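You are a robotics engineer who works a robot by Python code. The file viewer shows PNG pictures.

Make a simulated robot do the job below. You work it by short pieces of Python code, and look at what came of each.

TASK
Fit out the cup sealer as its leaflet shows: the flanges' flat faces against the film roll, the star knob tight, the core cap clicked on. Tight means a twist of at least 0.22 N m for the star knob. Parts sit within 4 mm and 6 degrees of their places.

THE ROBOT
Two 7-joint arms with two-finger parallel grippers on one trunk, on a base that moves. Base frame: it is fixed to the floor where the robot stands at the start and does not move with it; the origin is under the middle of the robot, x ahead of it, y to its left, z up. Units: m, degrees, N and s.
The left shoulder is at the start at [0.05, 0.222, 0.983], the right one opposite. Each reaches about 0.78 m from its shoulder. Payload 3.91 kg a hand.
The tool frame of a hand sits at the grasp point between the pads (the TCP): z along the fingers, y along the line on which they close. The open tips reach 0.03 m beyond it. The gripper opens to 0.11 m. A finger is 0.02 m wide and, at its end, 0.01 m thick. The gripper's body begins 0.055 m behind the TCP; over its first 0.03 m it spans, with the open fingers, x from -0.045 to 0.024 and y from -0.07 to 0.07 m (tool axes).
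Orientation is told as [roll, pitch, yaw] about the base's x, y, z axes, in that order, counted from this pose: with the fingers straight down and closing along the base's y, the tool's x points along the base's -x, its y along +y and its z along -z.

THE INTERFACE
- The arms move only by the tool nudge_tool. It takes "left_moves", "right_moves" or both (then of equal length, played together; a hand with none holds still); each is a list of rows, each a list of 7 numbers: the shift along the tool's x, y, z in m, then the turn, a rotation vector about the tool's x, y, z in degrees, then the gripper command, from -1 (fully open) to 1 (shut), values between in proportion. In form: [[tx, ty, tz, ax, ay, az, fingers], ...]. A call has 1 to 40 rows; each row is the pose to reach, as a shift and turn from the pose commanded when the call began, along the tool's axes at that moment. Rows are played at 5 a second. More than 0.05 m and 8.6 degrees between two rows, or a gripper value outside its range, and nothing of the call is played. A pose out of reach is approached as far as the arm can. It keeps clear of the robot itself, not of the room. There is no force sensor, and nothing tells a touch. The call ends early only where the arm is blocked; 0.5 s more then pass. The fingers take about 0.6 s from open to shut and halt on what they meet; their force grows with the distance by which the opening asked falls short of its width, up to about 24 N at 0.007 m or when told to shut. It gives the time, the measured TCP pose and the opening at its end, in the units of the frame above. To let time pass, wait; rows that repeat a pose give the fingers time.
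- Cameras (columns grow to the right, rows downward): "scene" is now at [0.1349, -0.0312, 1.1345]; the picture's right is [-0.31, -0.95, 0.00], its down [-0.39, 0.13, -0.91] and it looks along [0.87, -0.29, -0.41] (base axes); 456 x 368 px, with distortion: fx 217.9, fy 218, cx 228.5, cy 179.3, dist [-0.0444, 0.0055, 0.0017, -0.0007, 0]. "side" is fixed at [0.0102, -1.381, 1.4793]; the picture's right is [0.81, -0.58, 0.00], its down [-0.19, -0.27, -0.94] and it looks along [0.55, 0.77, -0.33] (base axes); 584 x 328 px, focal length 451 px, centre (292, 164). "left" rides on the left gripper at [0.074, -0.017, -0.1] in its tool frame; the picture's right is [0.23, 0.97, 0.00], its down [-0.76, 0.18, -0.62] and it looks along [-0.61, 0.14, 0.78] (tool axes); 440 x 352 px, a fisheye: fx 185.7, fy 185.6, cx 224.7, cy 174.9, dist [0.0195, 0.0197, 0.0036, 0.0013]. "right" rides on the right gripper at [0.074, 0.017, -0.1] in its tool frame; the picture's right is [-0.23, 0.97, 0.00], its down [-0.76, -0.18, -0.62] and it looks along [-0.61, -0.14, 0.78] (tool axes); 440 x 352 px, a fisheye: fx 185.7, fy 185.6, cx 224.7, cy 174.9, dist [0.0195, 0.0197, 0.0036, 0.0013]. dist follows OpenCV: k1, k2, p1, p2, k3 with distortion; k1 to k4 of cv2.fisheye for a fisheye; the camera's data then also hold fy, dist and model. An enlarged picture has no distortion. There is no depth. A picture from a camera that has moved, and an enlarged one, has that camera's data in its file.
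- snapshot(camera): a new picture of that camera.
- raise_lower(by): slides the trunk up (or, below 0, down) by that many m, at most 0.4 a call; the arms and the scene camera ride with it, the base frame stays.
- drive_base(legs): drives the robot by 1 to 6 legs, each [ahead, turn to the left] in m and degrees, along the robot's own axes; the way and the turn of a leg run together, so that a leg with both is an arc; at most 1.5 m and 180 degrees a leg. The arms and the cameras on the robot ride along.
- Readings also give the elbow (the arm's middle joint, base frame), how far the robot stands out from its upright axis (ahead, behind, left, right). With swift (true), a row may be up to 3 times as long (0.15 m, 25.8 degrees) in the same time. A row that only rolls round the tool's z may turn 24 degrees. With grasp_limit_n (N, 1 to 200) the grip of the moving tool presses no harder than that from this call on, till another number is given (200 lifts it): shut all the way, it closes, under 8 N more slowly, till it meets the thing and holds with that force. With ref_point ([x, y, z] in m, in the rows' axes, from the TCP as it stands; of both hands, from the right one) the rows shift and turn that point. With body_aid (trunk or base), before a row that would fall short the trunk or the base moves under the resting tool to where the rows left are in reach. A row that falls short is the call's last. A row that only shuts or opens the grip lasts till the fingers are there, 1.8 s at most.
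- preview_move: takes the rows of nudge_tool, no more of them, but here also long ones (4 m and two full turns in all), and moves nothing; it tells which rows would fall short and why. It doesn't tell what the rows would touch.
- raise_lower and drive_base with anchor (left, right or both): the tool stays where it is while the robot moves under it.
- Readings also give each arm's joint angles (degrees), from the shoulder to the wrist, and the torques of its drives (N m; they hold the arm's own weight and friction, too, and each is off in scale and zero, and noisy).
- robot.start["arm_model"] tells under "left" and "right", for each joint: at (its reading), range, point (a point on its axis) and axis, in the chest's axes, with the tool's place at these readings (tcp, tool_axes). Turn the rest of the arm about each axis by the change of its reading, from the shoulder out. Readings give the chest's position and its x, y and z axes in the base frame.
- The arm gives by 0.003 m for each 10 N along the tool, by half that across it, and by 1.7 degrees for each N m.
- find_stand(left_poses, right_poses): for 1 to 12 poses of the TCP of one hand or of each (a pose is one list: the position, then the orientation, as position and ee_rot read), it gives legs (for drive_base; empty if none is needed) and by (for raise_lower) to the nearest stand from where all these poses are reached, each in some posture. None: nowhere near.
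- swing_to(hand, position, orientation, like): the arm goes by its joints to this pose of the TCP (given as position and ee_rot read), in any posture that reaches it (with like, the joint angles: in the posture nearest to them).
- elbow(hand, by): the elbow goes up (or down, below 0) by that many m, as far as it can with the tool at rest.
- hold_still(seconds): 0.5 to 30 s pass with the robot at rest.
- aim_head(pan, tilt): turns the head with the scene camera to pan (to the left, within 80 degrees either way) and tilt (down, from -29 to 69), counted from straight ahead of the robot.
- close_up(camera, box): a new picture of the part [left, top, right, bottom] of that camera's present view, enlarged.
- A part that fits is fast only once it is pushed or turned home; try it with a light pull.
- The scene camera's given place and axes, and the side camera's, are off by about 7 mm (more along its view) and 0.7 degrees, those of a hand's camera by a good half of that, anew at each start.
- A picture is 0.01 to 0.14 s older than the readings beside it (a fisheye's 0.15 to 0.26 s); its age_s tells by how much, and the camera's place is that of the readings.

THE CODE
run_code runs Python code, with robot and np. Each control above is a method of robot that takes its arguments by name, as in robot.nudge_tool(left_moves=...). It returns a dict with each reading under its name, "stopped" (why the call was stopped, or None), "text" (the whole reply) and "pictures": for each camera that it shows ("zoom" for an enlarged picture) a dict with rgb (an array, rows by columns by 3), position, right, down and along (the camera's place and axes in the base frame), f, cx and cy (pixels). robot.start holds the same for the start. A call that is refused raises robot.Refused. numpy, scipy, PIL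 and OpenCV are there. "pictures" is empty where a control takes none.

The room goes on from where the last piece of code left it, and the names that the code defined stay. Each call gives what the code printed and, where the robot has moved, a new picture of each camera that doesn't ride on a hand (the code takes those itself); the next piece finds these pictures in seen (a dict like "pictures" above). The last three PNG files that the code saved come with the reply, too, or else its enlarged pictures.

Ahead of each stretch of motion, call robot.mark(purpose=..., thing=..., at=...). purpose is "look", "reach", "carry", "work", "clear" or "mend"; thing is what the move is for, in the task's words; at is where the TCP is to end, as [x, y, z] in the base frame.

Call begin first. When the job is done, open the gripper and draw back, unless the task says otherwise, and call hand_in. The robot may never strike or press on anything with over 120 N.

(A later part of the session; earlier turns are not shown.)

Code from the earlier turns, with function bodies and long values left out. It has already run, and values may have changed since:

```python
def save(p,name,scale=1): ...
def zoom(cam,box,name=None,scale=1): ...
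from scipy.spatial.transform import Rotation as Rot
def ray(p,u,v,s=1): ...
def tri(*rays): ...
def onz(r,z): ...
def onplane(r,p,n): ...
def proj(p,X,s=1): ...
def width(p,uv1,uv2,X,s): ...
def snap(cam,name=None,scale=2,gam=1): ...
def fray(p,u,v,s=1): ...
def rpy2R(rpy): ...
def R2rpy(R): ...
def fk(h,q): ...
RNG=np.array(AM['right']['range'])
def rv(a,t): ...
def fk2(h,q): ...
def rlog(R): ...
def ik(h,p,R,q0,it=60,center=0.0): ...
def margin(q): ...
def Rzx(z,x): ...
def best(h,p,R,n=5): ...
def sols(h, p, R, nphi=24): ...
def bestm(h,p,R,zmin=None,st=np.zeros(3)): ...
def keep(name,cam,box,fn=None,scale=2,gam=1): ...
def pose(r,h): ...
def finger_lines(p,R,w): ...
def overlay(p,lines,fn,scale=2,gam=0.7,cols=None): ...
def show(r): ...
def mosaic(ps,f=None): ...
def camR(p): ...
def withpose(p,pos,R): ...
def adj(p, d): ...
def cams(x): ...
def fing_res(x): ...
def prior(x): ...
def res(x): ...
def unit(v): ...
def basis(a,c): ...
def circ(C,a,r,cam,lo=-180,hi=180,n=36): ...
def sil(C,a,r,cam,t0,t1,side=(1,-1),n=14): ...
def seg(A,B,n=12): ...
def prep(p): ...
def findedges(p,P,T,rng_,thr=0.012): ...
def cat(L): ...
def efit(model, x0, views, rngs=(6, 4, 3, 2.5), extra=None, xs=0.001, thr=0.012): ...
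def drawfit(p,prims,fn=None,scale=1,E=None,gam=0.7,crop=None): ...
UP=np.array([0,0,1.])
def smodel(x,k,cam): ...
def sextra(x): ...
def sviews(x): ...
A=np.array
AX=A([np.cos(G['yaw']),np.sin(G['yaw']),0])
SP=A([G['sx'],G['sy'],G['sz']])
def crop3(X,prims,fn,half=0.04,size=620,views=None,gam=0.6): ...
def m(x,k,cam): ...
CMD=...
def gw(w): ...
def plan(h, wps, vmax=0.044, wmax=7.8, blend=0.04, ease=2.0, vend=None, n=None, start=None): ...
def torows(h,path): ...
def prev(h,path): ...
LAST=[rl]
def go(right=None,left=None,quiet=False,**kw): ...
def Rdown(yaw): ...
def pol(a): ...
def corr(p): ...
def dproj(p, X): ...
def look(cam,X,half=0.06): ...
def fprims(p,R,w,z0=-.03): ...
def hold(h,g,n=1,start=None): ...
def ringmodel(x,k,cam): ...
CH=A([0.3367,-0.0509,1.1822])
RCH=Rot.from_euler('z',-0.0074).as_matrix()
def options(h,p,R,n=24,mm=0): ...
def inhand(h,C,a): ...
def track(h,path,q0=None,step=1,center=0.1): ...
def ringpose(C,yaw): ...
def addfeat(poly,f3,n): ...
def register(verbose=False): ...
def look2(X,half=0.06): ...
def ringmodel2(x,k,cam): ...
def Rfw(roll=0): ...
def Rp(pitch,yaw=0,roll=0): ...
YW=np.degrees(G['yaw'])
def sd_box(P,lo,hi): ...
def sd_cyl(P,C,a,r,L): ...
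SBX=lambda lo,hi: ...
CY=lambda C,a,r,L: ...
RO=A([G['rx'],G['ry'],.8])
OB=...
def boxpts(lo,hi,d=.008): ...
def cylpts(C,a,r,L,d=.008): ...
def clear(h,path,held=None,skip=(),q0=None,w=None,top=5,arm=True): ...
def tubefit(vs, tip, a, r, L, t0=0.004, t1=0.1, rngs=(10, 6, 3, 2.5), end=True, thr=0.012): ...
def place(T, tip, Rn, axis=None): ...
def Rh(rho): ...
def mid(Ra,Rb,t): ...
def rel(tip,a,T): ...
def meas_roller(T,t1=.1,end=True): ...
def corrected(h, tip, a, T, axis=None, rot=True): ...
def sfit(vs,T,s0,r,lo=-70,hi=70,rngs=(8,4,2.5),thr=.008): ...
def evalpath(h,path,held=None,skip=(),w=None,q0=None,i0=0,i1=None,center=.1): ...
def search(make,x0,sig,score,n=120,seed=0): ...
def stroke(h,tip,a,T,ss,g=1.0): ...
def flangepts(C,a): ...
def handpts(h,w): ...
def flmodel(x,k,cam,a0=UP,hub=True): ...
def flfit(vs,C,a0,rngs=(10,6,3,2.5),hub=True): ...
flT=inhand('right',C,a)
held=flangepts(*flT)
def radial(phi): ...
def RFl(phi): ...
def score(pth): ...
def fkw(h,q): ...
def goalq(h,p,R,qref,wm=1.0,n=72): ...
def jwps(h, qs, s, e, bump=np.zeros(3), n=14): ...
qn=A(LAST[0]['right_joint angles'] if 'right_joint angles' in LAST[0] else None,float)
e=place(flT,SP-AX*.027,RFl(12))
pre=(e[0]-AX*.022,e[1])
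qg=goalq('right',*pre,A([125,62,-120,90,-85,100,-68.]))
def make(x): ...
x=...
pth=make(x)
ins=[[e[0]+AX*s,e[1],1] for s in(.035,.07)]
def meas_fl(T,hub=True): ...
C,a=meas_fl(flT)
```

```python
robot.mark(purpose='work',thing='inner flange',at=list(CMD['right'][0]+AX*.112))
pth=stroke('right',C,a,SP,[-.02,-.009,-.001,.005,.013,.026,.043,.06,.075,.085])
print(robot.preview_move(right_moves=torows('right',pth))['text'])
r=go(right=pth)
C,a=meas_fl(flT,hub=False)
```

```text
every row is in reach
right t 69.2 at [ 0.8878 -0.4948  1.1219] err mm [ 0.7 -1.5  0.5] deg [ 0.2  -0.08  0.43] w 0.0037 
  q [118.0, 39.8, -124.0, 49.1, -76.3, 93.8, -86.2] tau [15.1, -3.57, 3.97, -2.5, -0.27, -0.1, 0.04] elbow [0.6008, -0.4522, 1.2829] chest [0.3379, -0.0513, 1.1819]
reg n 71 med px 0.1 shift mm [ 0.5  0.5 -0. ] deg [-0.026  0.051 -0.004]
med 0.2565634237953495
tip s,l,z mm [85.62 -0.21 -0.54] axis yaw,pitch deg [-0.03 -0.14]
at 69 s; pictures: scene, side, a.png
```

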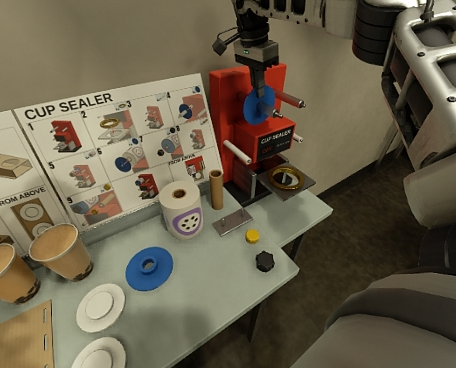

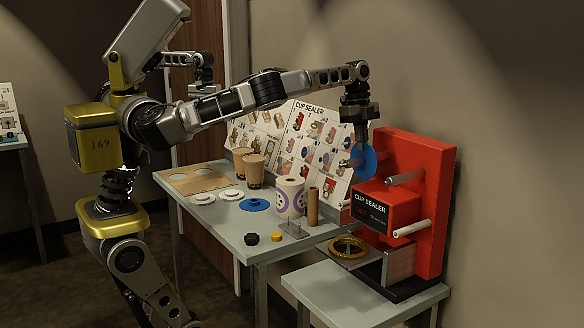

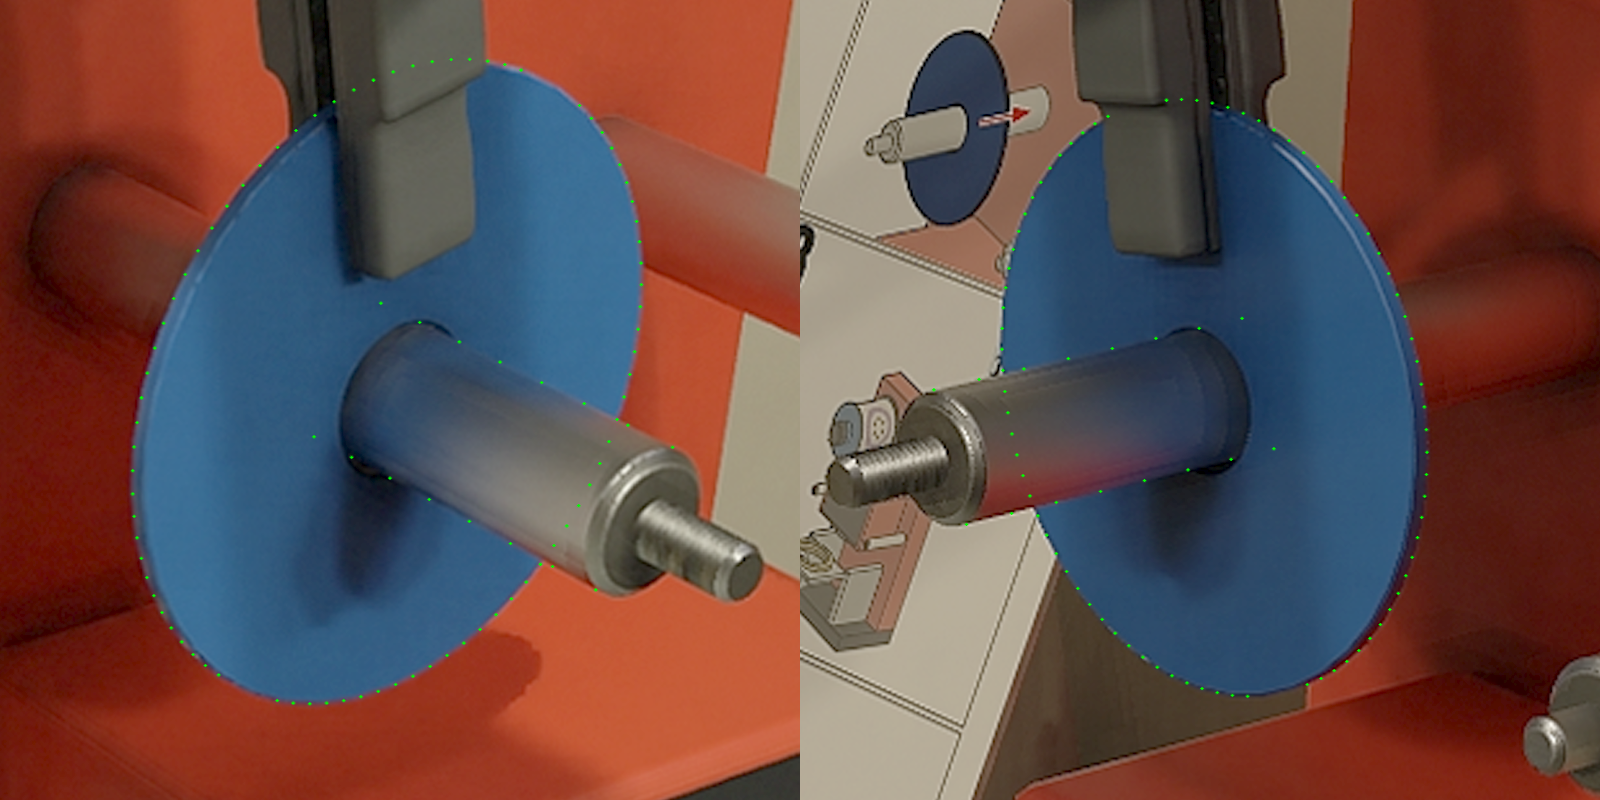

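```python
S_FL=.0856
OB['flange1']=CY(SP+AX*S_FL,AX,.056,.0035)
def pushpose(s,beta,phi,sign):
    b=np.radians(beta);z=-radial(phi)*np.cos(b)+AX*np.sin(b);fr=AX*np.cos(b)+radial(phi)*np.sin(b)
    R=Rzx(z,fr*sign);return (SP+AX*s-z*.03-fr*.01,R)   # leading edge of the tips at s, on the axis' height
p0,R0_,_=CMD['right'];rad=radial(12)
for beta,phi,sign in[(35,12,1),(35,12,-1),(40,0,-1)]:
    op=hold('right',gw(.022),1);e0=pushpose(S_FL-.014,beta,phi,sign);e1=pushpose(.1655,beta,phi,sign)
    pa=op+plan('right',[(p0+rad*.042,),(p0+rad*.045-AX*.035,mid(R0_,e0[1],.2),gw(.046)),(e0[0]+rad*.05-AX*.005,mid(R0_,e0[1],.9)),e0],start=op[-1],blend=.018,wmax=8.3,ease=1.5)
    pb=plan('right',[e1],start=pa[-1],vmax=.018)
    print(beta,phi,sign,len(pa));q=clear('right',pa[1:]);clear('right',pb,q0=q,skip=('flange1',));track('right',pa+pb,step=4);prev('right',pa+pb)
print('roll start');
for rho in(90,-90,0):
    print(rho);options('right',SP-AX*.125,Rh(rho),18,mm=8)
```

```text
, ('body', 'stud', 33, 2)] | joint margin 28 [ 113.   58. -115.   75.  -99.   57.   18.]
   0 [ 0.887 -0.493  1.121] [ 118.   40. -123.   49.  -77.   94.  -86.] m 21 e 0.0 elbow [ 0.6  -0.45  1.28]
   4 [ 0.854 -0.483  1.165] [ 128.   50. -122.   65.  -77.   94.  -62.] m 21 e 0.0 elbow [ 0.55 -0.49  1.3 ]
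   8 [ 0.847 -0.486  1.149] [ 130.   62. -119.   82.  -83.   83.  -27.] m 28 e 0.0 elbow [ 0.51 -0.53  1.27]
   12 [ 0.842 -0.49   1.131] [ 130.   72. -118.   97.  -98.   73.   12.] m 29 e 0.0 elbow [ 0.47 -0.55  1.24]
   16 [ 0.861 -0.5    1.083] [ 121.   73. -118.   97. -106.   63.   25.] m 29 e 0.0 elbow [ 0.48 -0.55  1.23]
   20 [ 0.925 -0.502  1.083] [ 114.   61. -116.   79. -101.   58.   20.] m 31 e 0.0 elbow [ 0.53 -0.52  1.24]
   22 [ 0.94  -0.502  1.083] [ 113.   58. -115.   75.  -99.   57.   18.] m 32 e 0.0 elbow [ 0.55 -0.52  1.24]
23 rows: every row is in reach
35 12 -1 15
  clearances: [('fing', 'flange1', 9, 0), ('fing', 'spindle', 10, 13), ('fing', 'stud', 27, 13), ('body', 'stud', 46, 13), ('body', 'spindle', 46, 13)] | joint margin 17 [ 124.   75. -120.  101. -107.   64. -154.]
  clearances: [('fing', 'spindle', 10, 1), ('fing', 'column', 17, 7), ('cam', 'spindle', 23, 7), ('cam', 'stud', 29, 6), ('fing', 'stud', 30, 0)] | joint margin 10 [ 114.   57. -118.   75.  -98.   56. -162.]
   0 [ 0.887 -0.493  1.121] [ 118.   40. -123.   49.  -77.   94.  -86.] m 21 e 0.0 elbow [ 0.6  -0.45  1.28]
   4 [ 0.854 -0.483  1.165] [ 129.   48. -123.   70.  -84.   95.  -93.] m 20 e 0.0 elbow [ 0.55 -0.49  1.31]
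   8 [ 0.847 -0.486  1.149] [ 130.   59. -121.   88.  -96.   86. -115.] m 26 e 0.0 elbow [ 0.52 -0.52  1.28]
   12 [ 0.842 -0.49   1.131] [ 129.   71. -118.   99. -104.   75. -144.] m 28 e 0.0 elbow [ 0.48 -0.55  1.25]
   16 [ 0.861 -0.5    1.083] [ 122.   73. -119.   97. -106.   63. -155.] m 17 e 0.0 elbow [ 0.48 -0.55  1.23]
   20 [ 0.925 -0.502  1.083] [ 116.   60. -118.   79. -100.   58. -160.] m 12 e 0.0 elbow [ 0.53 -0.52  1.24]
   22 [ 0.94  -0.502  1.083] [ 114.   57. -118.   75.  -98.   56. -162.] m 10 e 0.0 elbow [ 0.55 -0.52  1.25]
23 rows: every row is in reach
40 0 -1 15
  clearances: [('fing', 'spindle', 8, 12), ('fing', 'flange1', 9, 0), ('fing', 'stud', 25, 13), ('body', 'stud', 40, 13), ('body', 'spindle', 43, 13)] | joint margin 14 [ 123.   81. -118.   99.  -99.   56. -158.]
  clearances: [('fing', 'spindle', 10, 1), ('cam', 'spindle', 12, 7), ('cam', 'stud', 16, 6), ('fing', 'column', 17, 7), ('fing', 'stud', 28, 0)] | joint margin 6 [ 112.   62. -115.   74.  -88.   49. -166.]
   0 [ 0.887 -0.493  1.121] [ 118.   40. -123.   49.  -77.   94.  -86.] m 21 e 0.0 elbow [ 0.6  -0.45  1.28]
   4 [ 0.854 -0.483  1.165] [ 129.   50. -122.   72.  -84.   93.  -91.] m 22 e 0.0 elbow [ 0.55 -0.49  1.3 ]
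   8 [ 0.846 -0.488  1.148] [ 131.   64. -119.   90.  -96.   81. -113.] m 28 e 0.0 elbow [ 0.5  -0.53  1.27]
   12 [ 0.84  -0.494  1.129] [ 129.   77. -117.  100.  -99.   67. -145.] m 27 e 0.0 elbow [ 0.45 -0.56  1.23]
   16 [ 0.859 -0.504  1.081] [ 121.   78. -118.   96.  -97.   54. -158.] m 14 e 0.0 elbow [ 0.46 -0.56  1.21]
   20 [ 0.924 -0.506  1.081] [ 115.   65. -116.   79.  -90.   49. -164.] m 8 e 0.0 elbow [ 0.52 -0.54  1.23]
   22 [ 0.938 -0.506  1.081] [ 112.   62. -115.   74.  -88.   49. -166.] m 6 e 0.0 elbow [ 0.53 -0.53  1.23]
23 rows: every row is in reach
roll start
90
   [-24.  14.  55. 133.  79. -44.  54.] [ 0.28 -0.36  0.92] 11
   [ -9.   4.  61. 133.  75. -62.  49.] [ 0.35 -0.31  0.89] 11
   [  7.  -4.  69. 133.  69. -79.  43.] [ 0.43 -0.27  0.89] 11
   [ 25.  -8.  80. 133.  62. -96.  35.] [ 0.51 -0.25  0.91] 11
   [ 142.   39.  129.  133.  -60. -101.  -89.] [ 0.53 -0.47  1.35] 11
   [-56.  36.  51. 133.  77.  -7.  72.] [ 0.2  -0.46  1.04] 10
   [-40.  25.  51. 133.  82. -25.  60.] [ 0.23 -0.41  0.97] 11
   [ -24.   14.   55.  133. -101.   44. -126.] [ 0.28 -0.36  0.92] 11
   [  -9.    4.   61.  133. -105.   62. -131.] [ 0.35 -0.31  0.89] 11
   [   7.   -4.   69.  133. -111.   79. -137.] [ 0.43 -0.27  0.89] 11
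   [  25.   -8.   80.  133. -118.   96. -145.] [ 0.51 -0.25  0.91] 11
   [142.  39. 129. 133. 120. 101.  91.] [ 0.53 -0.47  1.35] 11
   [ -56.   36.   51.  133. -103.    7. -108.] [ 0.2  -0.46  1.04] 10
   [ -40.   25.   51.  133.  -98.   25. -120.] [ 0.23 -0.41  0.97] 11
   [-17. 130. -57. 133. -68. -84. -97.] [ 0.45 -0.51  1.35] 11
   [  10.  122.  -71.  133.  -73.  -67. -104.] [ 0.36 -0.54  1.32] 11
   [  45.  120.  -93.  133.  -78.  -49. -109.] [ 0.29 -0.54  1.27] 11
   [  79.  124. -113.  133.  -81.  -30. -114.] [ 0.23 -0.53  1.2 ] 11
   [ 105.  133. -125.  133.  -81.  -12. -123.] [ 0.2  -0.5   1.12] 11
   [-17. 130. -57. 133. 112.  84.  83.] [ 0.45 -0.51  1.35] 11
   [ 10. 122. -71. 133. 107.  67.  76.] [ 0.36 -0.54  1.32] 11
   [ 45. 120. -93. 133. 102.  49.  71.] [ 0.29 -0.54  1.27] 11
   [  79.  124. -113.  133.   99.   30.   66.] [ 0.23 -0.53  1.2 ] 11
   [ 105.  133. -125.  133.   99.   12.   57.] [ 0.2  -0.5   1.12] 11
-90
   [ -24.   14.   55.  133.   79.  -44. -126.] [ 0.28 -0.36  0.92] 11
   [  -9.    4.   61.  133.   75.  -62. -131.] [ 0.35 -0.31  0.89] 11
   [   7.   -4.   69.  133.   69.  -79. -137.] [ 0.43 -0.27  0.89] 11
   [  25.   -8.   80.  133.   62.  -96. -145.] [ 0.51 -0.25  0.91] 11
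   [ 142.   39.  129.  133.  -60. -101.   91.] [ 0.53 -0.47  1.35] 11
   [ -56.   36.   51.  133.   77.   -7. -108.] [ 0.2  -0.46  1.04] 10
   [ -40.   25.   51.  133.   82.  -25. -120.] [ 0.23 -0.41  0.97] 11
   [ -24.   14.   55.  133. -101.   44.   54.] [ 0.28 -0.36  0.92] 11
   [  -9.    4.   61.  133. -105.   62.   49.] [ 0.35 -0.31  0.89] 11
   [   7.   -4.   69.  133. -111.   79.   43.] [ 0.43 -0.27  0.89] 11
   [  25.   -8.   80.  133. -118.   96.   35.] [ 0.51 -0.25  0.91] 11
   [142.  39. 129. 133. 120. 101. -89.] [ 0.53 -0.47  1.35] 11
   [ -56.   36.   51.  133. -103.    7.   72.] [ 0.2  -0.46  1.04] 10
   [-40.  25.  51. 133. -98.  25.  60.] [ 0.23 -0.41  0.97] 11
   [-17. 130. -57. 133. -68. -84.  83.] [ 0.45 -0.51  1.35] 11
   [ 10. 122. -71. 133. -73. -67.  76.] [ 0.36 -0.54  1.32] 11
   [ 45. 120. -93. 133. -78. -49.  71.] [ 0.29 -0.54  1.27] 11
   [  79.  124. -113.  133.  -81.  -30.   66.] [ 0.23 -0.53  1.2 ] 11
   [ 105.  133. -125.  133.  -81.  -12.   57.] [ 0.2  -0.5   1.12] 11
   [-17. 130. -57. 133. 112.  84. -97.] [ 0.45 -0.51  1.35] 11
   [  10.  122.  -71.  133.  107.   67. -104.] [ 0.36 -0.54  1.32] 11
   [  45.  120.  -93.  133.  102.   49. -109.] [ 0.29 -0.54  1.27] 11
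   [  79.  124. -113.  133.   99.   30. -114.] [ 0.23 -0.53  1.2 ] 11
   [ 105.  133. -125.  133.   99.   12. -123.] [ 0.2  -0.5   1.12] 11
0
   [-24.  14.  55. 133.  79. -44. 144.] [ 0.28 -0.36  0.92] 11
   [ -9.   4.  61. 133.  75. -62. 139.] [ 0.35 -0.31  0.89] 11
   [  7.  -4.  69. 133.  69. -79. 133.] [ 0.43 -0.27  0.89] 11
   [ 25.  -8.  80. 133.  62. -96. 125.] [ 0.51 -0.25  0.91] 11
   [ 142.   39.  129.  133.  -60. -101.    1.] [ 0.53 -0.47  1.35] 11
   [-56.  36.  51. 133.  77.  -7. 162.] [ 0.2  -0.46  1.04] 10
   [-40.  25.  51. 133.  82. -25. 150.] [ 0.23 -0.41  0.97] 11
   [ -24.   14.   55.  133. -101.   44.  -36.] [ 0.28 -0.36  0.92] 11
   [  -9.    4.   61.  133. -105.   62.  -41.] [ 0.35 -0.31  0.89] 11
   [   7.   -4.   69.  133. -111.   79.  -47.] [ 0.43 -0.27  0.89] 11
   [  25.   -8.   80.  133. -118.   96.  -55.] [ 0.51 -0.25  0.91] 11
   [ -56.   36.   51.  133. -103.    7.  -18.] [ 0.2  -0.46  1.04] 10
   [-40.  25.  51. 133. -98.  25. -30.] [ 0.23 -0.41  0.97] 11
   [-17. 130. -57. 133. -68. -84.  -7.] [ 0.45 -0.51  1.35] 11
   [ 10. 122. -71. 133. -73. -67. -14.] [ 0.36 -0.54  1.32] 11
   [ 45. 120. -93. 133. -78. -49. -19.] [ 0.29 -0.54  1.27] 11
   [  79.  124. -113.  133.  -81.  -30.  -24.] [ 0.23 -0.53  1.2 ] 11
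   [ 105.  133. -125.  133.  -81.  -12.  -33.] [ 0.2  -0.5   1.12] 11
   [ 45. 120. -93. 133. 102.  49. 161.] [ 0.29 -0.54  1.27] 11
   [  79.  124. -113.  133.   99.   30.  156.] [ 0.23 -0.53  1.2 ] 11
   [ 105.  133. -125.  133.   99.   12.  147.] [ 0.2  -0.5   1.12] 11
at 69 s; pictures: scene, side
```

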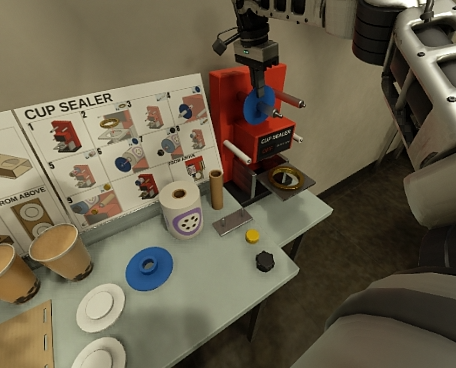

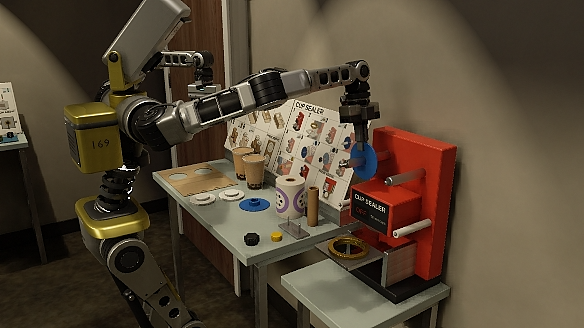

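```python
beta,phi,sign=33,12,-1
op=hold('right',gw(.022),1);e0=pushpose(S_FL-.012,beta,phi,sign);e1=pushpose(.166,beta,phi,sign)
pa=op+plan('right',[(p0+rad*.042,),(p0+rad*.045-AX*.035,mid(R0_,e0[1],.25),gw(.046)),(e0[0]+rad*.045-AX*.005,mid(R0_,e0[1],.92)),e0],start=op[-1],blend=.018,wmax=8.3,ease=1.5)
pb=plan('right',[e1],start=pa[-1],vmax=.016,ease=1.5)
q=clear('right',pa[1:]);clear('right',pb,q0=q,skip=('flange1',));prev('right',pa+pb)
robot.mark(purpose='work',thing='inner flange',at=list(e1[0]))
r=go(right=pa+pb)
vs=look2(SP+AX*.15,.08);C,a,med,pm=flfit(vs,SP+AX*.164,AX,hub=False);print(med);rel(C,a,SP)
crop3(SP+AX*.15,lambda c:pm(c),'a.png',.08,700,vs)
```

```text
clearances: [('fing', 'flange1', 7, 9), ('fing', 'spindle', 10, 13), ('fing', 'stud', 30, 13), ('body', 'flange1', 45, 13), ('body', 'spindle', 46, 13)] | joint margin 17 [ 123.   74. -119.   99. -105.   66. -155.]
  clearances: [('fing', 'spindle', 10, 0), ('fing', 'column', 17, 7), ('cam', 'spindle', 27, 7), ('fing', 'stud', 32, 0), ('cam', 'stud', 34, 6)] | joint margin 9 [ 114.   56. -117.   72.  -96.   59. -163.]
23 rows: every row is in reach
right t 74.4 at [ 0.9386 -0.5043  1.0855] err mm [-2.6 -2.   1.3] deg [-0.18  0.27 -0.14] w 0.0452 
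  q [117.0, 55.0, -122.3, 72.7, -93.8, 57.1, -162.8] tau [13.94, -5.22, 6.6, -2.72, -0.51, -1.63, -0.05] elbow [0.5536, -0.5063, 1.2548] chest [0.3354, -0.0516, 1.1815]
reg n 70 med px 0.11 shift mm [-0.8  0.2  0.3] deg [0.031 0.023 0.049]
0.20368675893037347
tip s,l,z mm [163.46  -0.16  -0.82] axis yaw,pitch deg [-0.12 -0.23]
at 74 s; pictures: scene, side, a.png
```

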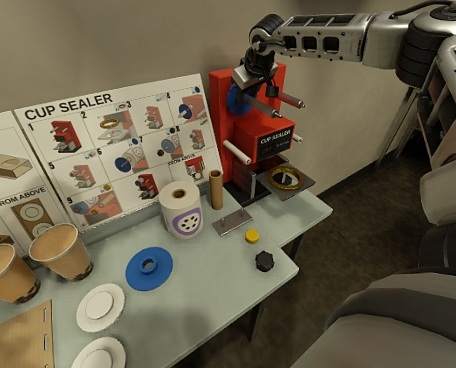

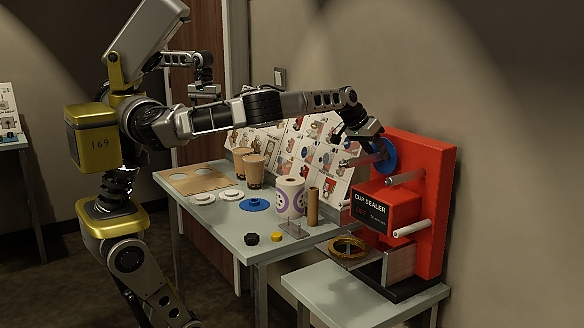

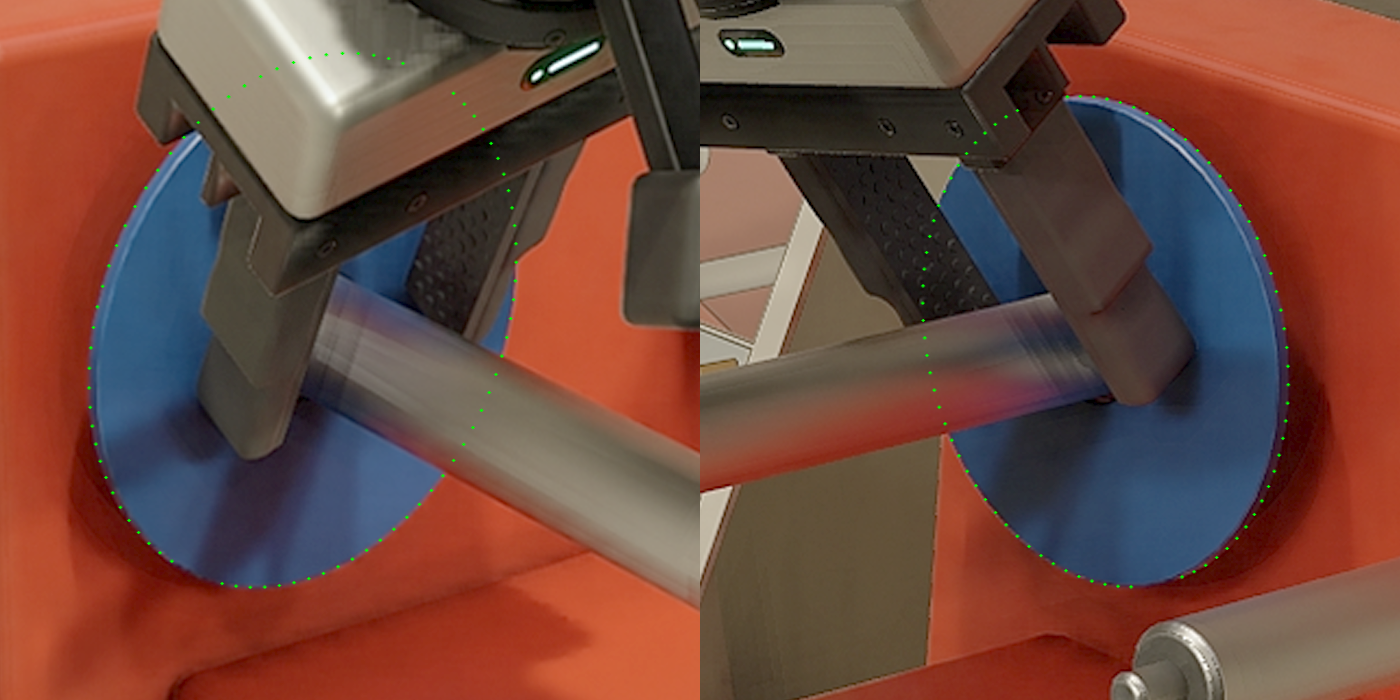

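```python
OB['flange1']=CY(SP+AX*.1635,AX,.056,.0195)
p0,R0_,_=CMD['right'];Rt=Rdown(-25);ROT=RO+UP*.1246
a1=plan('right',[(p0-AX*.03+radial(12)*.02,),(p0-AX*.06+radial(12)*.06,)],vmax=.035,ease=1,blend=.01)
pth=plan('right',[(p0-AX*.03+radial(12)*.025,),([.87,-.46,1.155],mid(R0_,Rt,.2)),([.83,-.32,1.11],mid(R0_,Rt,.7),-1),(ROT+UP*.10,mid(R0_,Rt,.98)),(ROT+UP*.045,Rt)],blend=.03)
clear('right',pth);track('right',pth,step=3);prev('right',pth)
robot.mark(purpose='reach',thing='film roll',at=list(ROT-UP*.01))
```

```text
clearances: [('fing', 'flange1', 5, 0), ('fing', 'spindle', 10, 0), ('fing', 'roll', 15, 12), ('fing', 'column', 25, 0), ('cam', 'spindle', 36, 0)] | joint margin 10 [ 105.   31. -116.   86.  -76.   73. -106.]
   0 [ 0.934 -0.501  1.09 ] [ 118.   56. -121.   75.  -95.   58. -162.] m 10 e 0.0 elbow [ 0.55 -0.51  1.26]
   3 [ 0.868 -0.449  1.15 ] [ 128.   59. -118.   88.  -91.   79. -150.] m 22 e 0.0 elbow [ 0.52 -0.52  1.28]
   6 [ 0.835 -0.335  1.114] [ 124.   48. -115.   93.  -80.   85. -124.] m 30 e 0.0 elbow [ 0.56 -0.48  1.29]
   9 [ 0.835 -0.237  1.041] [ 113.   35. -115.   89.  -73.   80. -109.] m 32 e 0.0 elbow [ 0.62 -0.43  1.27]
   12 [ 0.836 -0.217  0.97 ] [ 105.   31. -116.   86.  -76.   73. -106.] m 31 e 0.0 elbow [ 0.64 -0.41  1.24]
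13 rows: every row is in reach
at 74 s; pictures: scene, side
```

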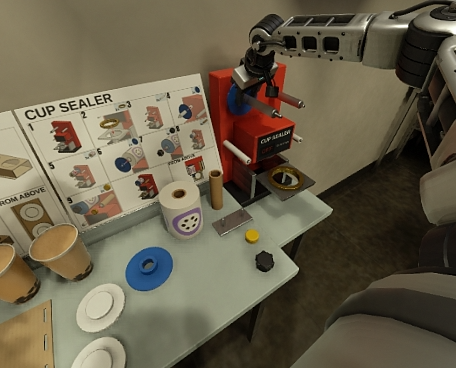

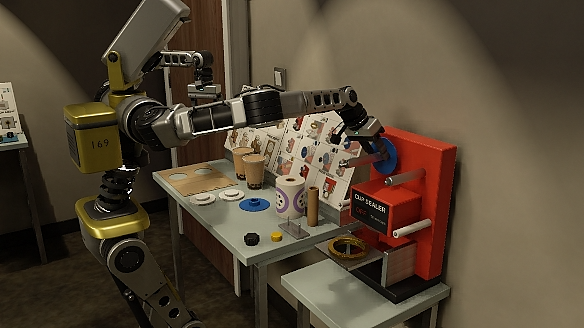

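```python
def dense(h,path,k=3,start=None):
    out=[];a=start or CMD[h]
    for b in path:
        for t in np.arange(1,k+1)/k:out.append([a[0]+(b[0]-a[0])*t,mid(a[1],b[1],t),a[2]+(b[2]-a[2])*t])
        a=b
    return out
pth=plan('right',[(p0-AX*.035+radial(12)*.04,),([.87,-.46,1.16],mid(R0_,Rt,.2)),([.83,-.32,1.11],mid(R0_,Rt,.7),-1),(ROT+UP*.10,mid(R0_,Rt,.98)),(ROT+UP*.045,Rt)],blend=.025)
clear('right',dense('right',pth),arm=False)
r=go(right=pth)
vs=look2(ROT+UP*.01,.075)
crop3(ROT+UP*.01,lambda c:fprims(*CMD['right'][:2],r['right_gripper_width'])+[circ(ROT,UP,.05,c,n=40)],'a.png',.08,800,vs)
```

```text
clearances: [('fing', 'flange1', 0, 0), ('fing', 'spindle', 11, 0), ('fing', 'roll', 15, 38), ('fing', 'column', 19, 0), ('cam', 'spindle', 30, 0)] | joint margin 99 [ 117.   55. -122.   73.  -94.   57. -163.]
right t 77.4 at [ 0.8369 -0.217   0.9699] err mm [1.1 0.1 0.3] deg [-0.13 -0.05 -0.  ] w 0.11 
  q [107.1, 30.1, -120.0, 86.3, -73.0, 70.7, -106.1] tau [15.2, 0.04, 5.09, -1.39, -0.06, -0.08, -0.02] elbow [0.6406, -0.4077, 1.2526] chest [0.3362, -0.0508, 1.1797]
reg n 38 med px 0.08 shift mm [ 0.2  0.5 -1.1] deg [-0.004  0.041  0.012]
at 77 s; pictures: scene, side, a.png
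```

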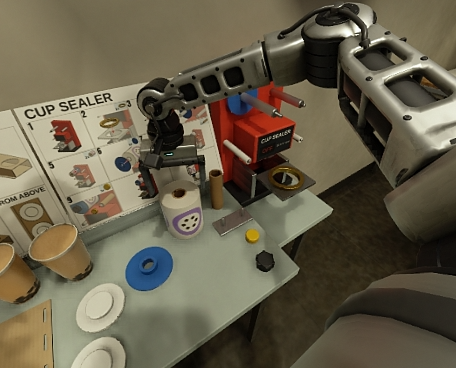

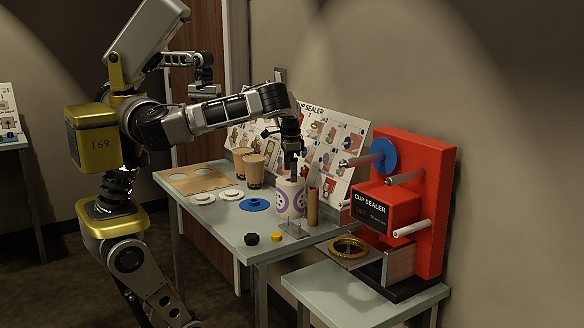

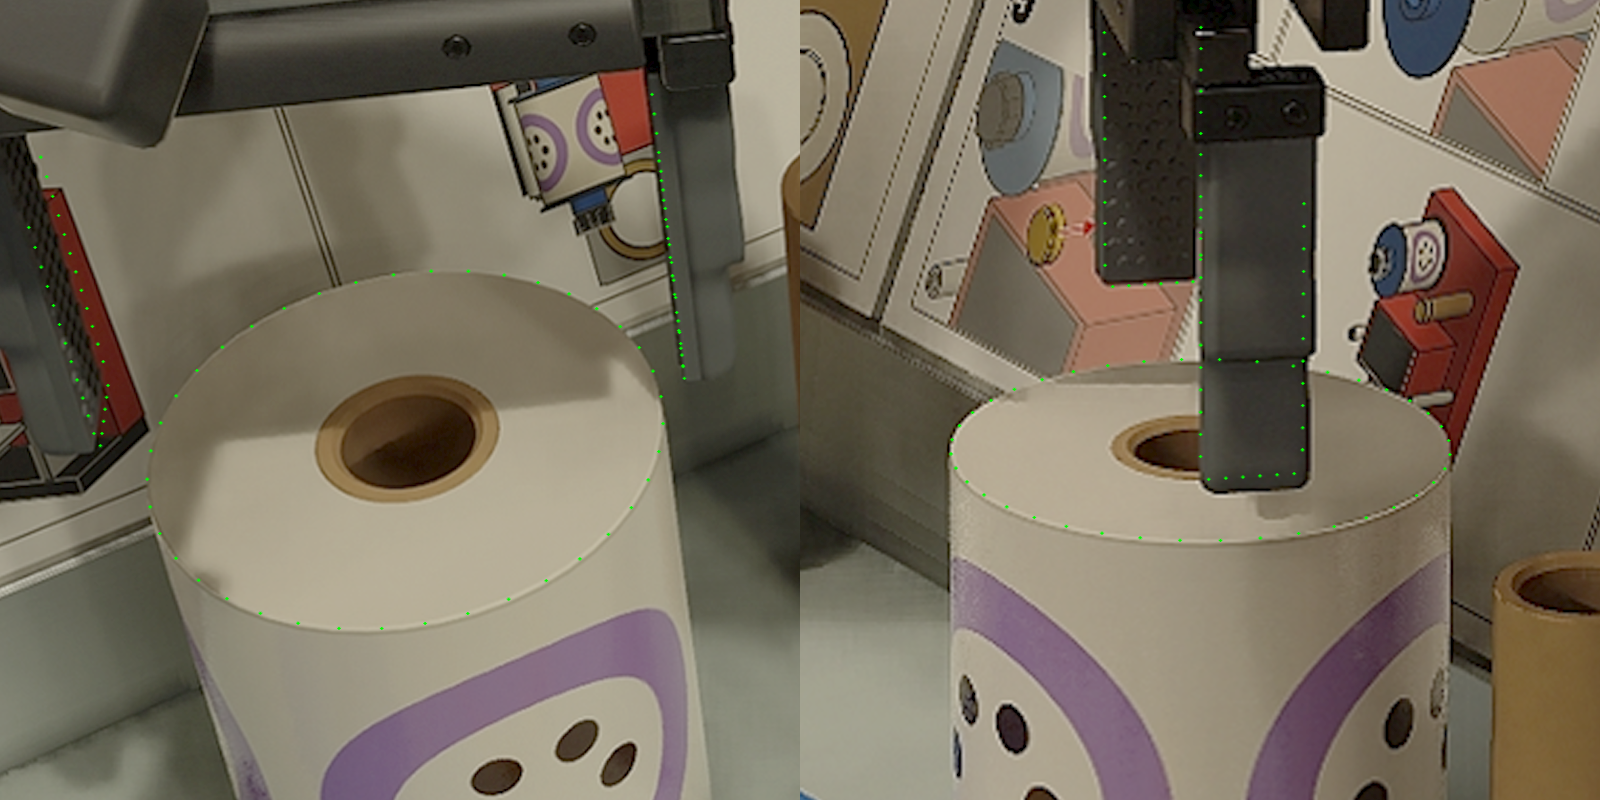

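```python
pth=plan('right',[(ROT-UP*.0105,)],vmax=.022,ease=1.5)
r=go(right=pth+hold('right',1,1,pth[-1]))
rollT=inhand('right',RO,-UP);OB.pop('roll')
robot.mark(purpose='carry',thing='film roll',at=list(SP+AX*.05))
r=go(right=plan('right',[(ROT+UP*.0345,)],vmax=.022,ease=1.5))
def rollfit(vs,tip,a,rngs=(10,6,3,2.5)):
    a0,u,w=basis(a,A([.3,.5,.7]))
    def m(x,k,cam):
        a=unit(a0+u*x[3]+w*x[4]);B=x[:3]-a*.124
        return [sil(x[:3],a,.0502,cam,-.118,-.005,n=30),circ(x[:3]-a*.0005,a,.05,cam,-75,75,30),circ(B+a*.0005,a,.05,cam,100,260,30),circ(B,a,.018,cam,n=30)]
    x,med,E,so=efit(m,np.r_[tip,0,0],lambda x:vs,rngs=rngs)
    return x[:3],unit(a0+u*x[3]+w*x[4]),med,(lambda cam:m(x,0,cam))
vs=look2(RO+UP*.11,.09);tip,a,med,pm=rollfit(vs,RO+UP*.045,-UP);print(tip-RO,a,med)
rollT=inhand('right',tip,a);print(rollT)
crop3(RO+UP*.11,pm,'a.png',.1,700,vs)
```

```text
right t 79.6 at [ 0.8361 -0.2168  0.9152] err mm [0.3 0.3 1.1] deg [-0.13 -0.05 -0.  ] w 0.1 
  q [101.5, 28.6, -122.7, 84.4, -76.2, 64.6, -105.7] tau [15.1, 0.21, 5.26, -1.23, 0.04, -0.23, 0.0] elbow [0.647, -0.4034, 1.2254] chest [0.3362, -0.0509, 1.1799]
right t 80.7 at [ 0.8358 -0.2181  0.959 ] err mm [-0.  -1.  -0.1] deg [-0.13 -0.05 -0.  ] w 0.1 
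  q [106.1, 30.1, -120.3, 86.3, -73.8, 69.7, -106.0] tau [19.0, -0.28, 7.41, -2.62, 0.04, 0.0, -0.02] elbow [0.6412, -0.4107, 1.2483] chest [0.337, -0.0525, 1.1809]
reg n 40 med px 0.11 shift mm [ 0.7  0.1 -1.1] deg [-0.037  0.039  0.008]
[-0.0005 -0.0003  0.0454] [-0.0024  0.0007 -1.    ] 0.24472993088429693
(array([ 0.0003, -0.0005,  0.1137]), array([ 0.0025, -0.0004,  1.    ]))
at 81 s; pictures: scene, side, a.png
```

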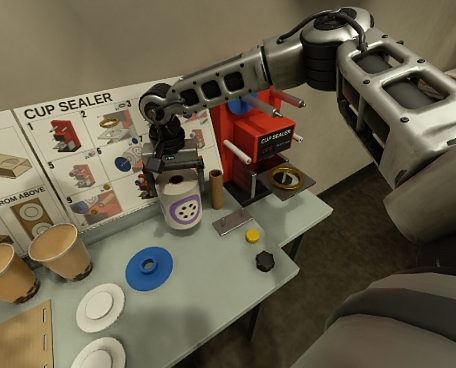

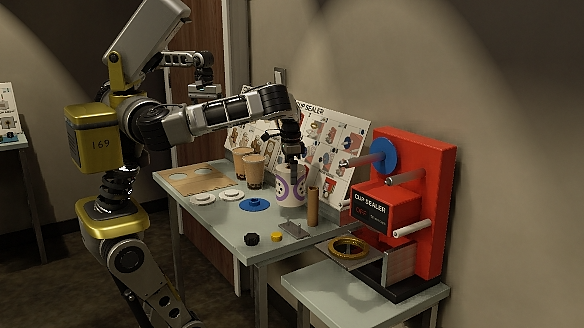

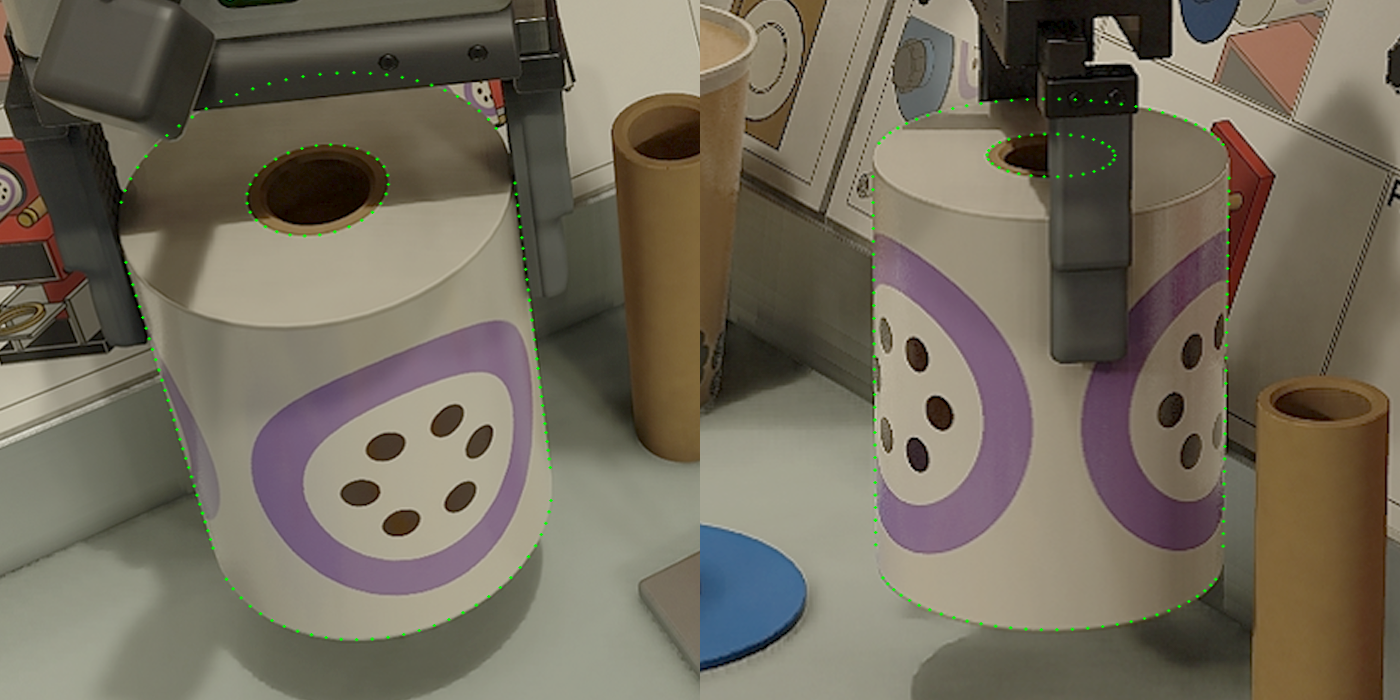

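```python
held=cylpts(rollT[0],-rollT[1],.05,.124,.012)
qn=A(LAST[0]['right_joint angles'],float);R0_=CMD['right'][1]
e=place(rollT,SP-AX*.010,Rh(90));pre=(e[0]-AX*.012,e[1])
def score(pth):
    ins=[[pth[-1][0]+AX*s,pth[-1][1],1] for s in(.04,.08,.12,.17)]
    mm,cl,tr,q,jm=evalpath('right',pth+ins,held,w=.1,i1=-8)
    gx=max(abs(R[2,0]) for p,R,g in pth);L=sum(np.linalg.norm(a[0]-b[0]) for a,b in zip(pth,pth[1:]))
    return (-100 if mm<0 else min(mm,10)+min(cl,.03)*1000-len(pth)*.7-tr*.01-jm*.3-40*max(gx-.2,0)-20*L),round(mm),round(cl,3),len(pth),np.round(q),round(jm),round(gx,2)
def makeA(x):
    return plan('right',[(x[0:3],Rp(x[6],x[7],x[8])),(x[3:6],Rp(x[9],x[10],x[11])),(pre[0]+A([0,.012,0]),mid(Rp(x[9],x[10],x[11]),e[1],.9)),e],wmax=7.5,vmax=.04,blend=.04)
print(np.abs(Rp(90,YW,90)-Rh(90)).max())
xa=search(makeA,[.78,-.24,1.03,.71,-.38,1.06,20,10,70,60,5,88],[.025]*6+[10]*6,score,n=200)
pth=makeA(xa);ins=[[pth[-1][0]+AX*s,pth[-1][1],1] for s in(.04,.08,.12,.17)]
track('right',pth+ins,step=2);prev('right',pth+ins);
```

```text
1.2246467991473535e-16
search 199 [ 0.78 -0.24  1.03  0.71 -0.38  1.06 20.   10.   70.   60.    5.   88.  ] (-100, -9, 0, 18, array([ 119.,  103., -122.,  144., -136.,   52.,  -43.]), 11, np.float64(0.12))
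   0 [ 0.833 -0.218  0.962] [ 106.   31. -120.   88.  -75.   69. -104.] m 27 e 0.0 elbow [ 0.64 -0.41  1.25]
   2 [ 0.816 -0.225  0.985] [ 111.   38. -120.   99.  -80.   66.  -87.] m 27 e 0.0 elbow [ 0.62 -0.45  1.26]
   4 [ 0.795 -0.234  1.011] [ 116.   45. -120.  111.  -88.   64.  -67.] m 27 e 0.0 elbow [ 0.59 -0.47  1.27]
   6 [ 0.774 -0.252  1.032] [ 120.   54. -120.  123.  -98.   64.  -49.] m 21 e 0.0 elbow [ 0.55 -0.51  1.27]
   8 [ 0.752 -0.296  1.042] [ 121.   72. -120.  135. -115.   62.  -42.] m 9 e 0.0 elbow [ 0.48 -0.55  1.23]
   10 [ 0.729 -0.341  1.052] [ 119.   93. -120.  144. -130.   57.  -41.] m 0 e 0.0 elbow [ 0.39 -0.57  1.18]
   12 [ 0.707 -0.388  1.06 ] [ 116.  114. -120.  144. -141.   44.  -46.] m 0 e 32.1 elbow [ 0.29 -0.55  1.13]
   14 [ 0.683 -0.444  1.063] [ 114.  133. -123.  144. -146.   22.  -55.] m 0 e 0.0 elbow [ 0.21 -0.5   1.09]
   16 [ 0.673 -0.493  1.065] [ 118.  140. -128.  135. -144.    4.  -64.] m 7 e 0.0 elbow [ 0.2  -0.47  1.07]
   18 [ 0.716 -0.501  1.065] [ 132.  137. -135.  129. -142.    9.  -69.] m 10 e 0.0 elbow [ 0.24 -0.49  1.03]
   20 [ 0.796 -0.503  1.065] [ 156.  132. -147.  118. -146.   16.  -69.] m 0 e 46.9 elbow [ 0.32 -0.5   1.  ]
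   21 [ 0.846 -0.504  1.065] [ 168.  131. -147.  112. -148.   18.  -69.] m 0 e 137.8 elbow [ 0.36 -0.51  1.  ]
22 rows: right hand would fall short: row 12, 13, 14, 15, 16, 17, 18, 21, 22 (row 12: joint 4 at its end (1 is at the shoulder); short by 0.021 m and 6.0 degrees; another posture of the arm reaches the last pose; with body_aid the robot looks for a place from which the rows are in reach)
at 81 s; pictures: scene, side
```

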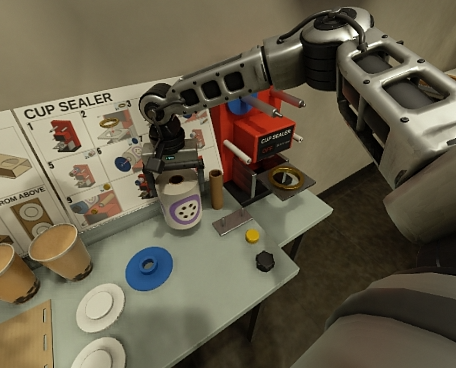

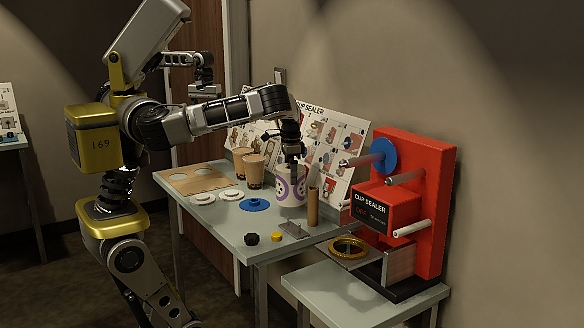

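```python
best_=None
for x0,sd in(([.77,-.26,1.02,.71,-.40,1.03,30,55,90,70,35,90],0),([.74,-.27,.99,.69,-.44,1.0,25,55,90,65,35,90],1)):
    print(score(makeA(A(x0,float))))
    xa=search(makeA,x0,[.025]*6+[10]*6,score,n=110,seed=sd);s=score(makeA(xa))
    pth=makeA(xa);ins=[[pth[-1][0]+AX*s_,pth[-1][1],1] for s_ in(.04,.08,.12,.17)]
    track('right',pth+ins,step=3);prev('right',pth+ins);globals()['xa%d'%sd]=xa
```

```text
(np.float64(-6.528283493146061), 8, np.float64(0.015), 18, array([ 107.,   91., -130.,  109.,  -51.,  -30., -133.]), 14, np.float64(0.03))
search 109 [ 0.726 -0.261  0.996  0.717 -0.375  1.032 21.311 77.304 97.055 64.845 41.549 94.302] (np.float64(2.7729148439353226), 8, np.float64(0.024), 19, array([ 106.,   91., -129.,  109.,  -51.,  -30., -133.]), 14, np.float64(0.05))
   0 [ 0.827 -0.221  0.962] [ 106.   33. -119.   90.  -75.   69. -106.] m 28 e 0.0 elbow [ 0.64 -0.42  1.24]
   3 [ 0.735 -0.259  0.994] [ 111.   63. -117.  118.  -76.   60. -111.] m 26 e 0.0 elbow [ 0.53 -0.53  1.23]
   6 [ 0.723 -0.306  1.01 ] [ 110.   86. -116.  125.  -75.   49. -117.] m 19 e 0.0 elbow [ 0.42 -0.57  1.19]
   9 [ 0.719 -0.353  1.025] [ 109.  103. -117.  126.  -65.   35. -129.] m 18 e 0.0 elbow [ 0.34 -0.57  1.16]
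   12 [ 0.703 -0.405  1.041] [ 109.  119. -120.  129.  -59.   23. -139.] m 15 e 0.0 elbow [ 0.26 -0.54  1.13]
   15 [ 0.676 -0.462  1.058] [ 111.  135. -123.  134.  -59.    9. -145.] m 10 e 0.0 elbow [ 0.2 -0.5  1.1]
   18 [ 0.676 -0.5    1.065] [ 114.  137. -128.  133.  -63.   -4. -143.] m 10 e 0.0 elbow [ 0.2  -0.49  1.09]
   21 [ 0.796 -0.503  1.065] [ 106.  102. -127.  118.  -53.  -27. -137.] m 20 e 0.0 elbow [ 0.34 -0.57  1.16]
   22 [ 0.846 -0.504  1.065] [ 103.   91. -126.  109.  -51.  -30. -133.] m 21 e 0.0 elbow [ 0.4  -0.57  1.17]
23 rows: every row is in reach
(np.float64(-5.529349032763667), 8, np.float64(0.016), 18, array([ 107.,   91., -130.,  109.,  -51.,  -30., -133.]), 14, np.float64(0.04))
search 109 [  0.703  -0.24    0.973   0.679  -0.401   0.976  16.137  58.714 102.311  57.412  33.497 101.655] (np.float64(2.583367578456544), 9, np.float64(0.024), 18, array([ 100.,   91., -123.,  109.,  -51.,  -30., -133.]), 13, np.float64(0.15))
   0 [ 0.826 -0.219  0.96 ] [ 106.   32. -120.   90.  -75.   69. -103.] m 27 e 0.0 elbow [ 0.64 -0.42  1.25]
   3 [ 0.721 -0.238  0.971] [ 112.   57. -121.  123.  -88.   59.  -76.] m 21 e 0.0 elbow [ 0.55 -0.51  1.24]
   6 [ 0.693 -0.306  0.974] [ 109.   89. -121.  135.  -99.   48.  -80.] m 9 e 0.0 elbow [ 0.41 -0.57  1.18]
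   9 [ 0.682 -0.381  0.976] [ 105.  113. -122.  131.  -84.   31. -108.] m 13 e 0.0 elbow [ 0.29 -0.55  1.15]
   12 [ 0.673 -0.435  1.011] [ 105.  128. -122.  133.  -75.   17. -123.] m 11 e 0.0 elbow [ 0.22 -0.52  1.13]
   15 [ 0.667 -0.482  1.058] [ 108.  137. -123.  135.  -74.    1. -130.] m 9 e 0.0 elbow [ 0.19 -0.49  1.11]
   18 [ 0.716 -0.501  1.065] [ 101.  120. -124.  129.  -65.  -20. -133.] m 15 e 0.0 elbow [ 0.25 -0.54  1.14]
   21 [ 0.846 -0.504  1.065] [  99.   91. -122.  109.  -51.  -30. -133.] m 25 e 0.0 elbow [ 0.4  -0.57  1.17]
22 rows: every row is in reach
at 81 s; pictures: scene, side
```

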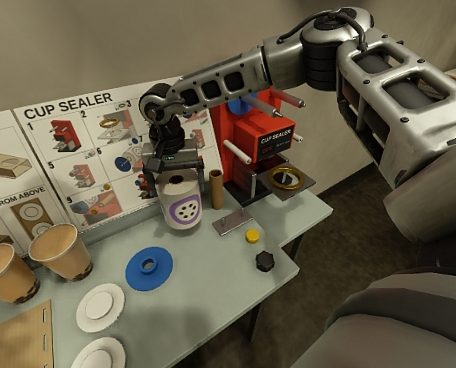

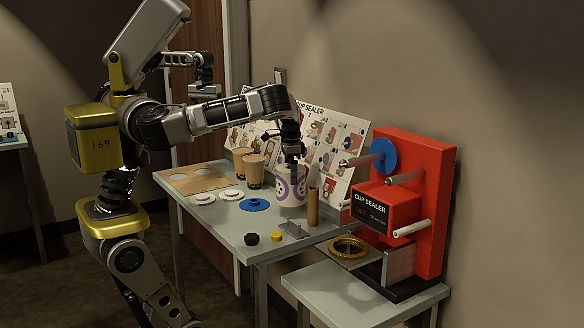

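```python
pth=makeA(xa0);clear('right',dense('right',pth,2),held,w=.1,arm=False)
r=go(right=pth)
def meas_roll(fn='a.png'):
    p,R,_=CMD['right'];tip=p+R@rollT[0];a=R@rollT[1];vs=look2(tip-a*.05,.1);tip,a,med,pm=rollfit(vs,tip,a);print('med',med);rel(tip,a,SP)
    crop3(tip-a*.05,lambda c:pm(c)+[sil(SP,AX,.0125,c,.025,.1,n=8)],fn,.105,800,vs);return tip,a
tip,a=meas_roll()
```

```text
clearances: [('held', 'stud', 7, 32), ('held', 'ledge', 19, 0), ('held', 'leaflet', 19, 0), ('held', 'spindle', 23, 31), ('held', 'core', 25, 19)] | joint margin 99 [ 106.   30. -120.   86.  -74.   70. -106.]
right t 85.0 at [ 0.6759 -0.5019  1.064 ] err mm [-0.2 -2.1 -1.3] deg [0.31 0.21 0.09] w 0.0998 
  q [113.6, 137.3, -127.5, 132.8, -69.9, -4.1, -136.4] tau [1.59, -4.4, 8.3, 5.24, -0.01, -2.18, 0.05] elbow [0.2003, -0.4877, 1.0885] chest [0.3366, -0.0521, 1.1826]
reg n 63 med px 0.11 shift mm [ 0.8 -0.3  0.4] deg [-0.056  0.029  0.03 ]
med 0.5141209755396353
tip s,l,z mm [-9.38 -0.8  -1.92] axis yaw,pitch deg [ 0.11 -0.01]
at 85 s; pictures: scene, side, a.png
```

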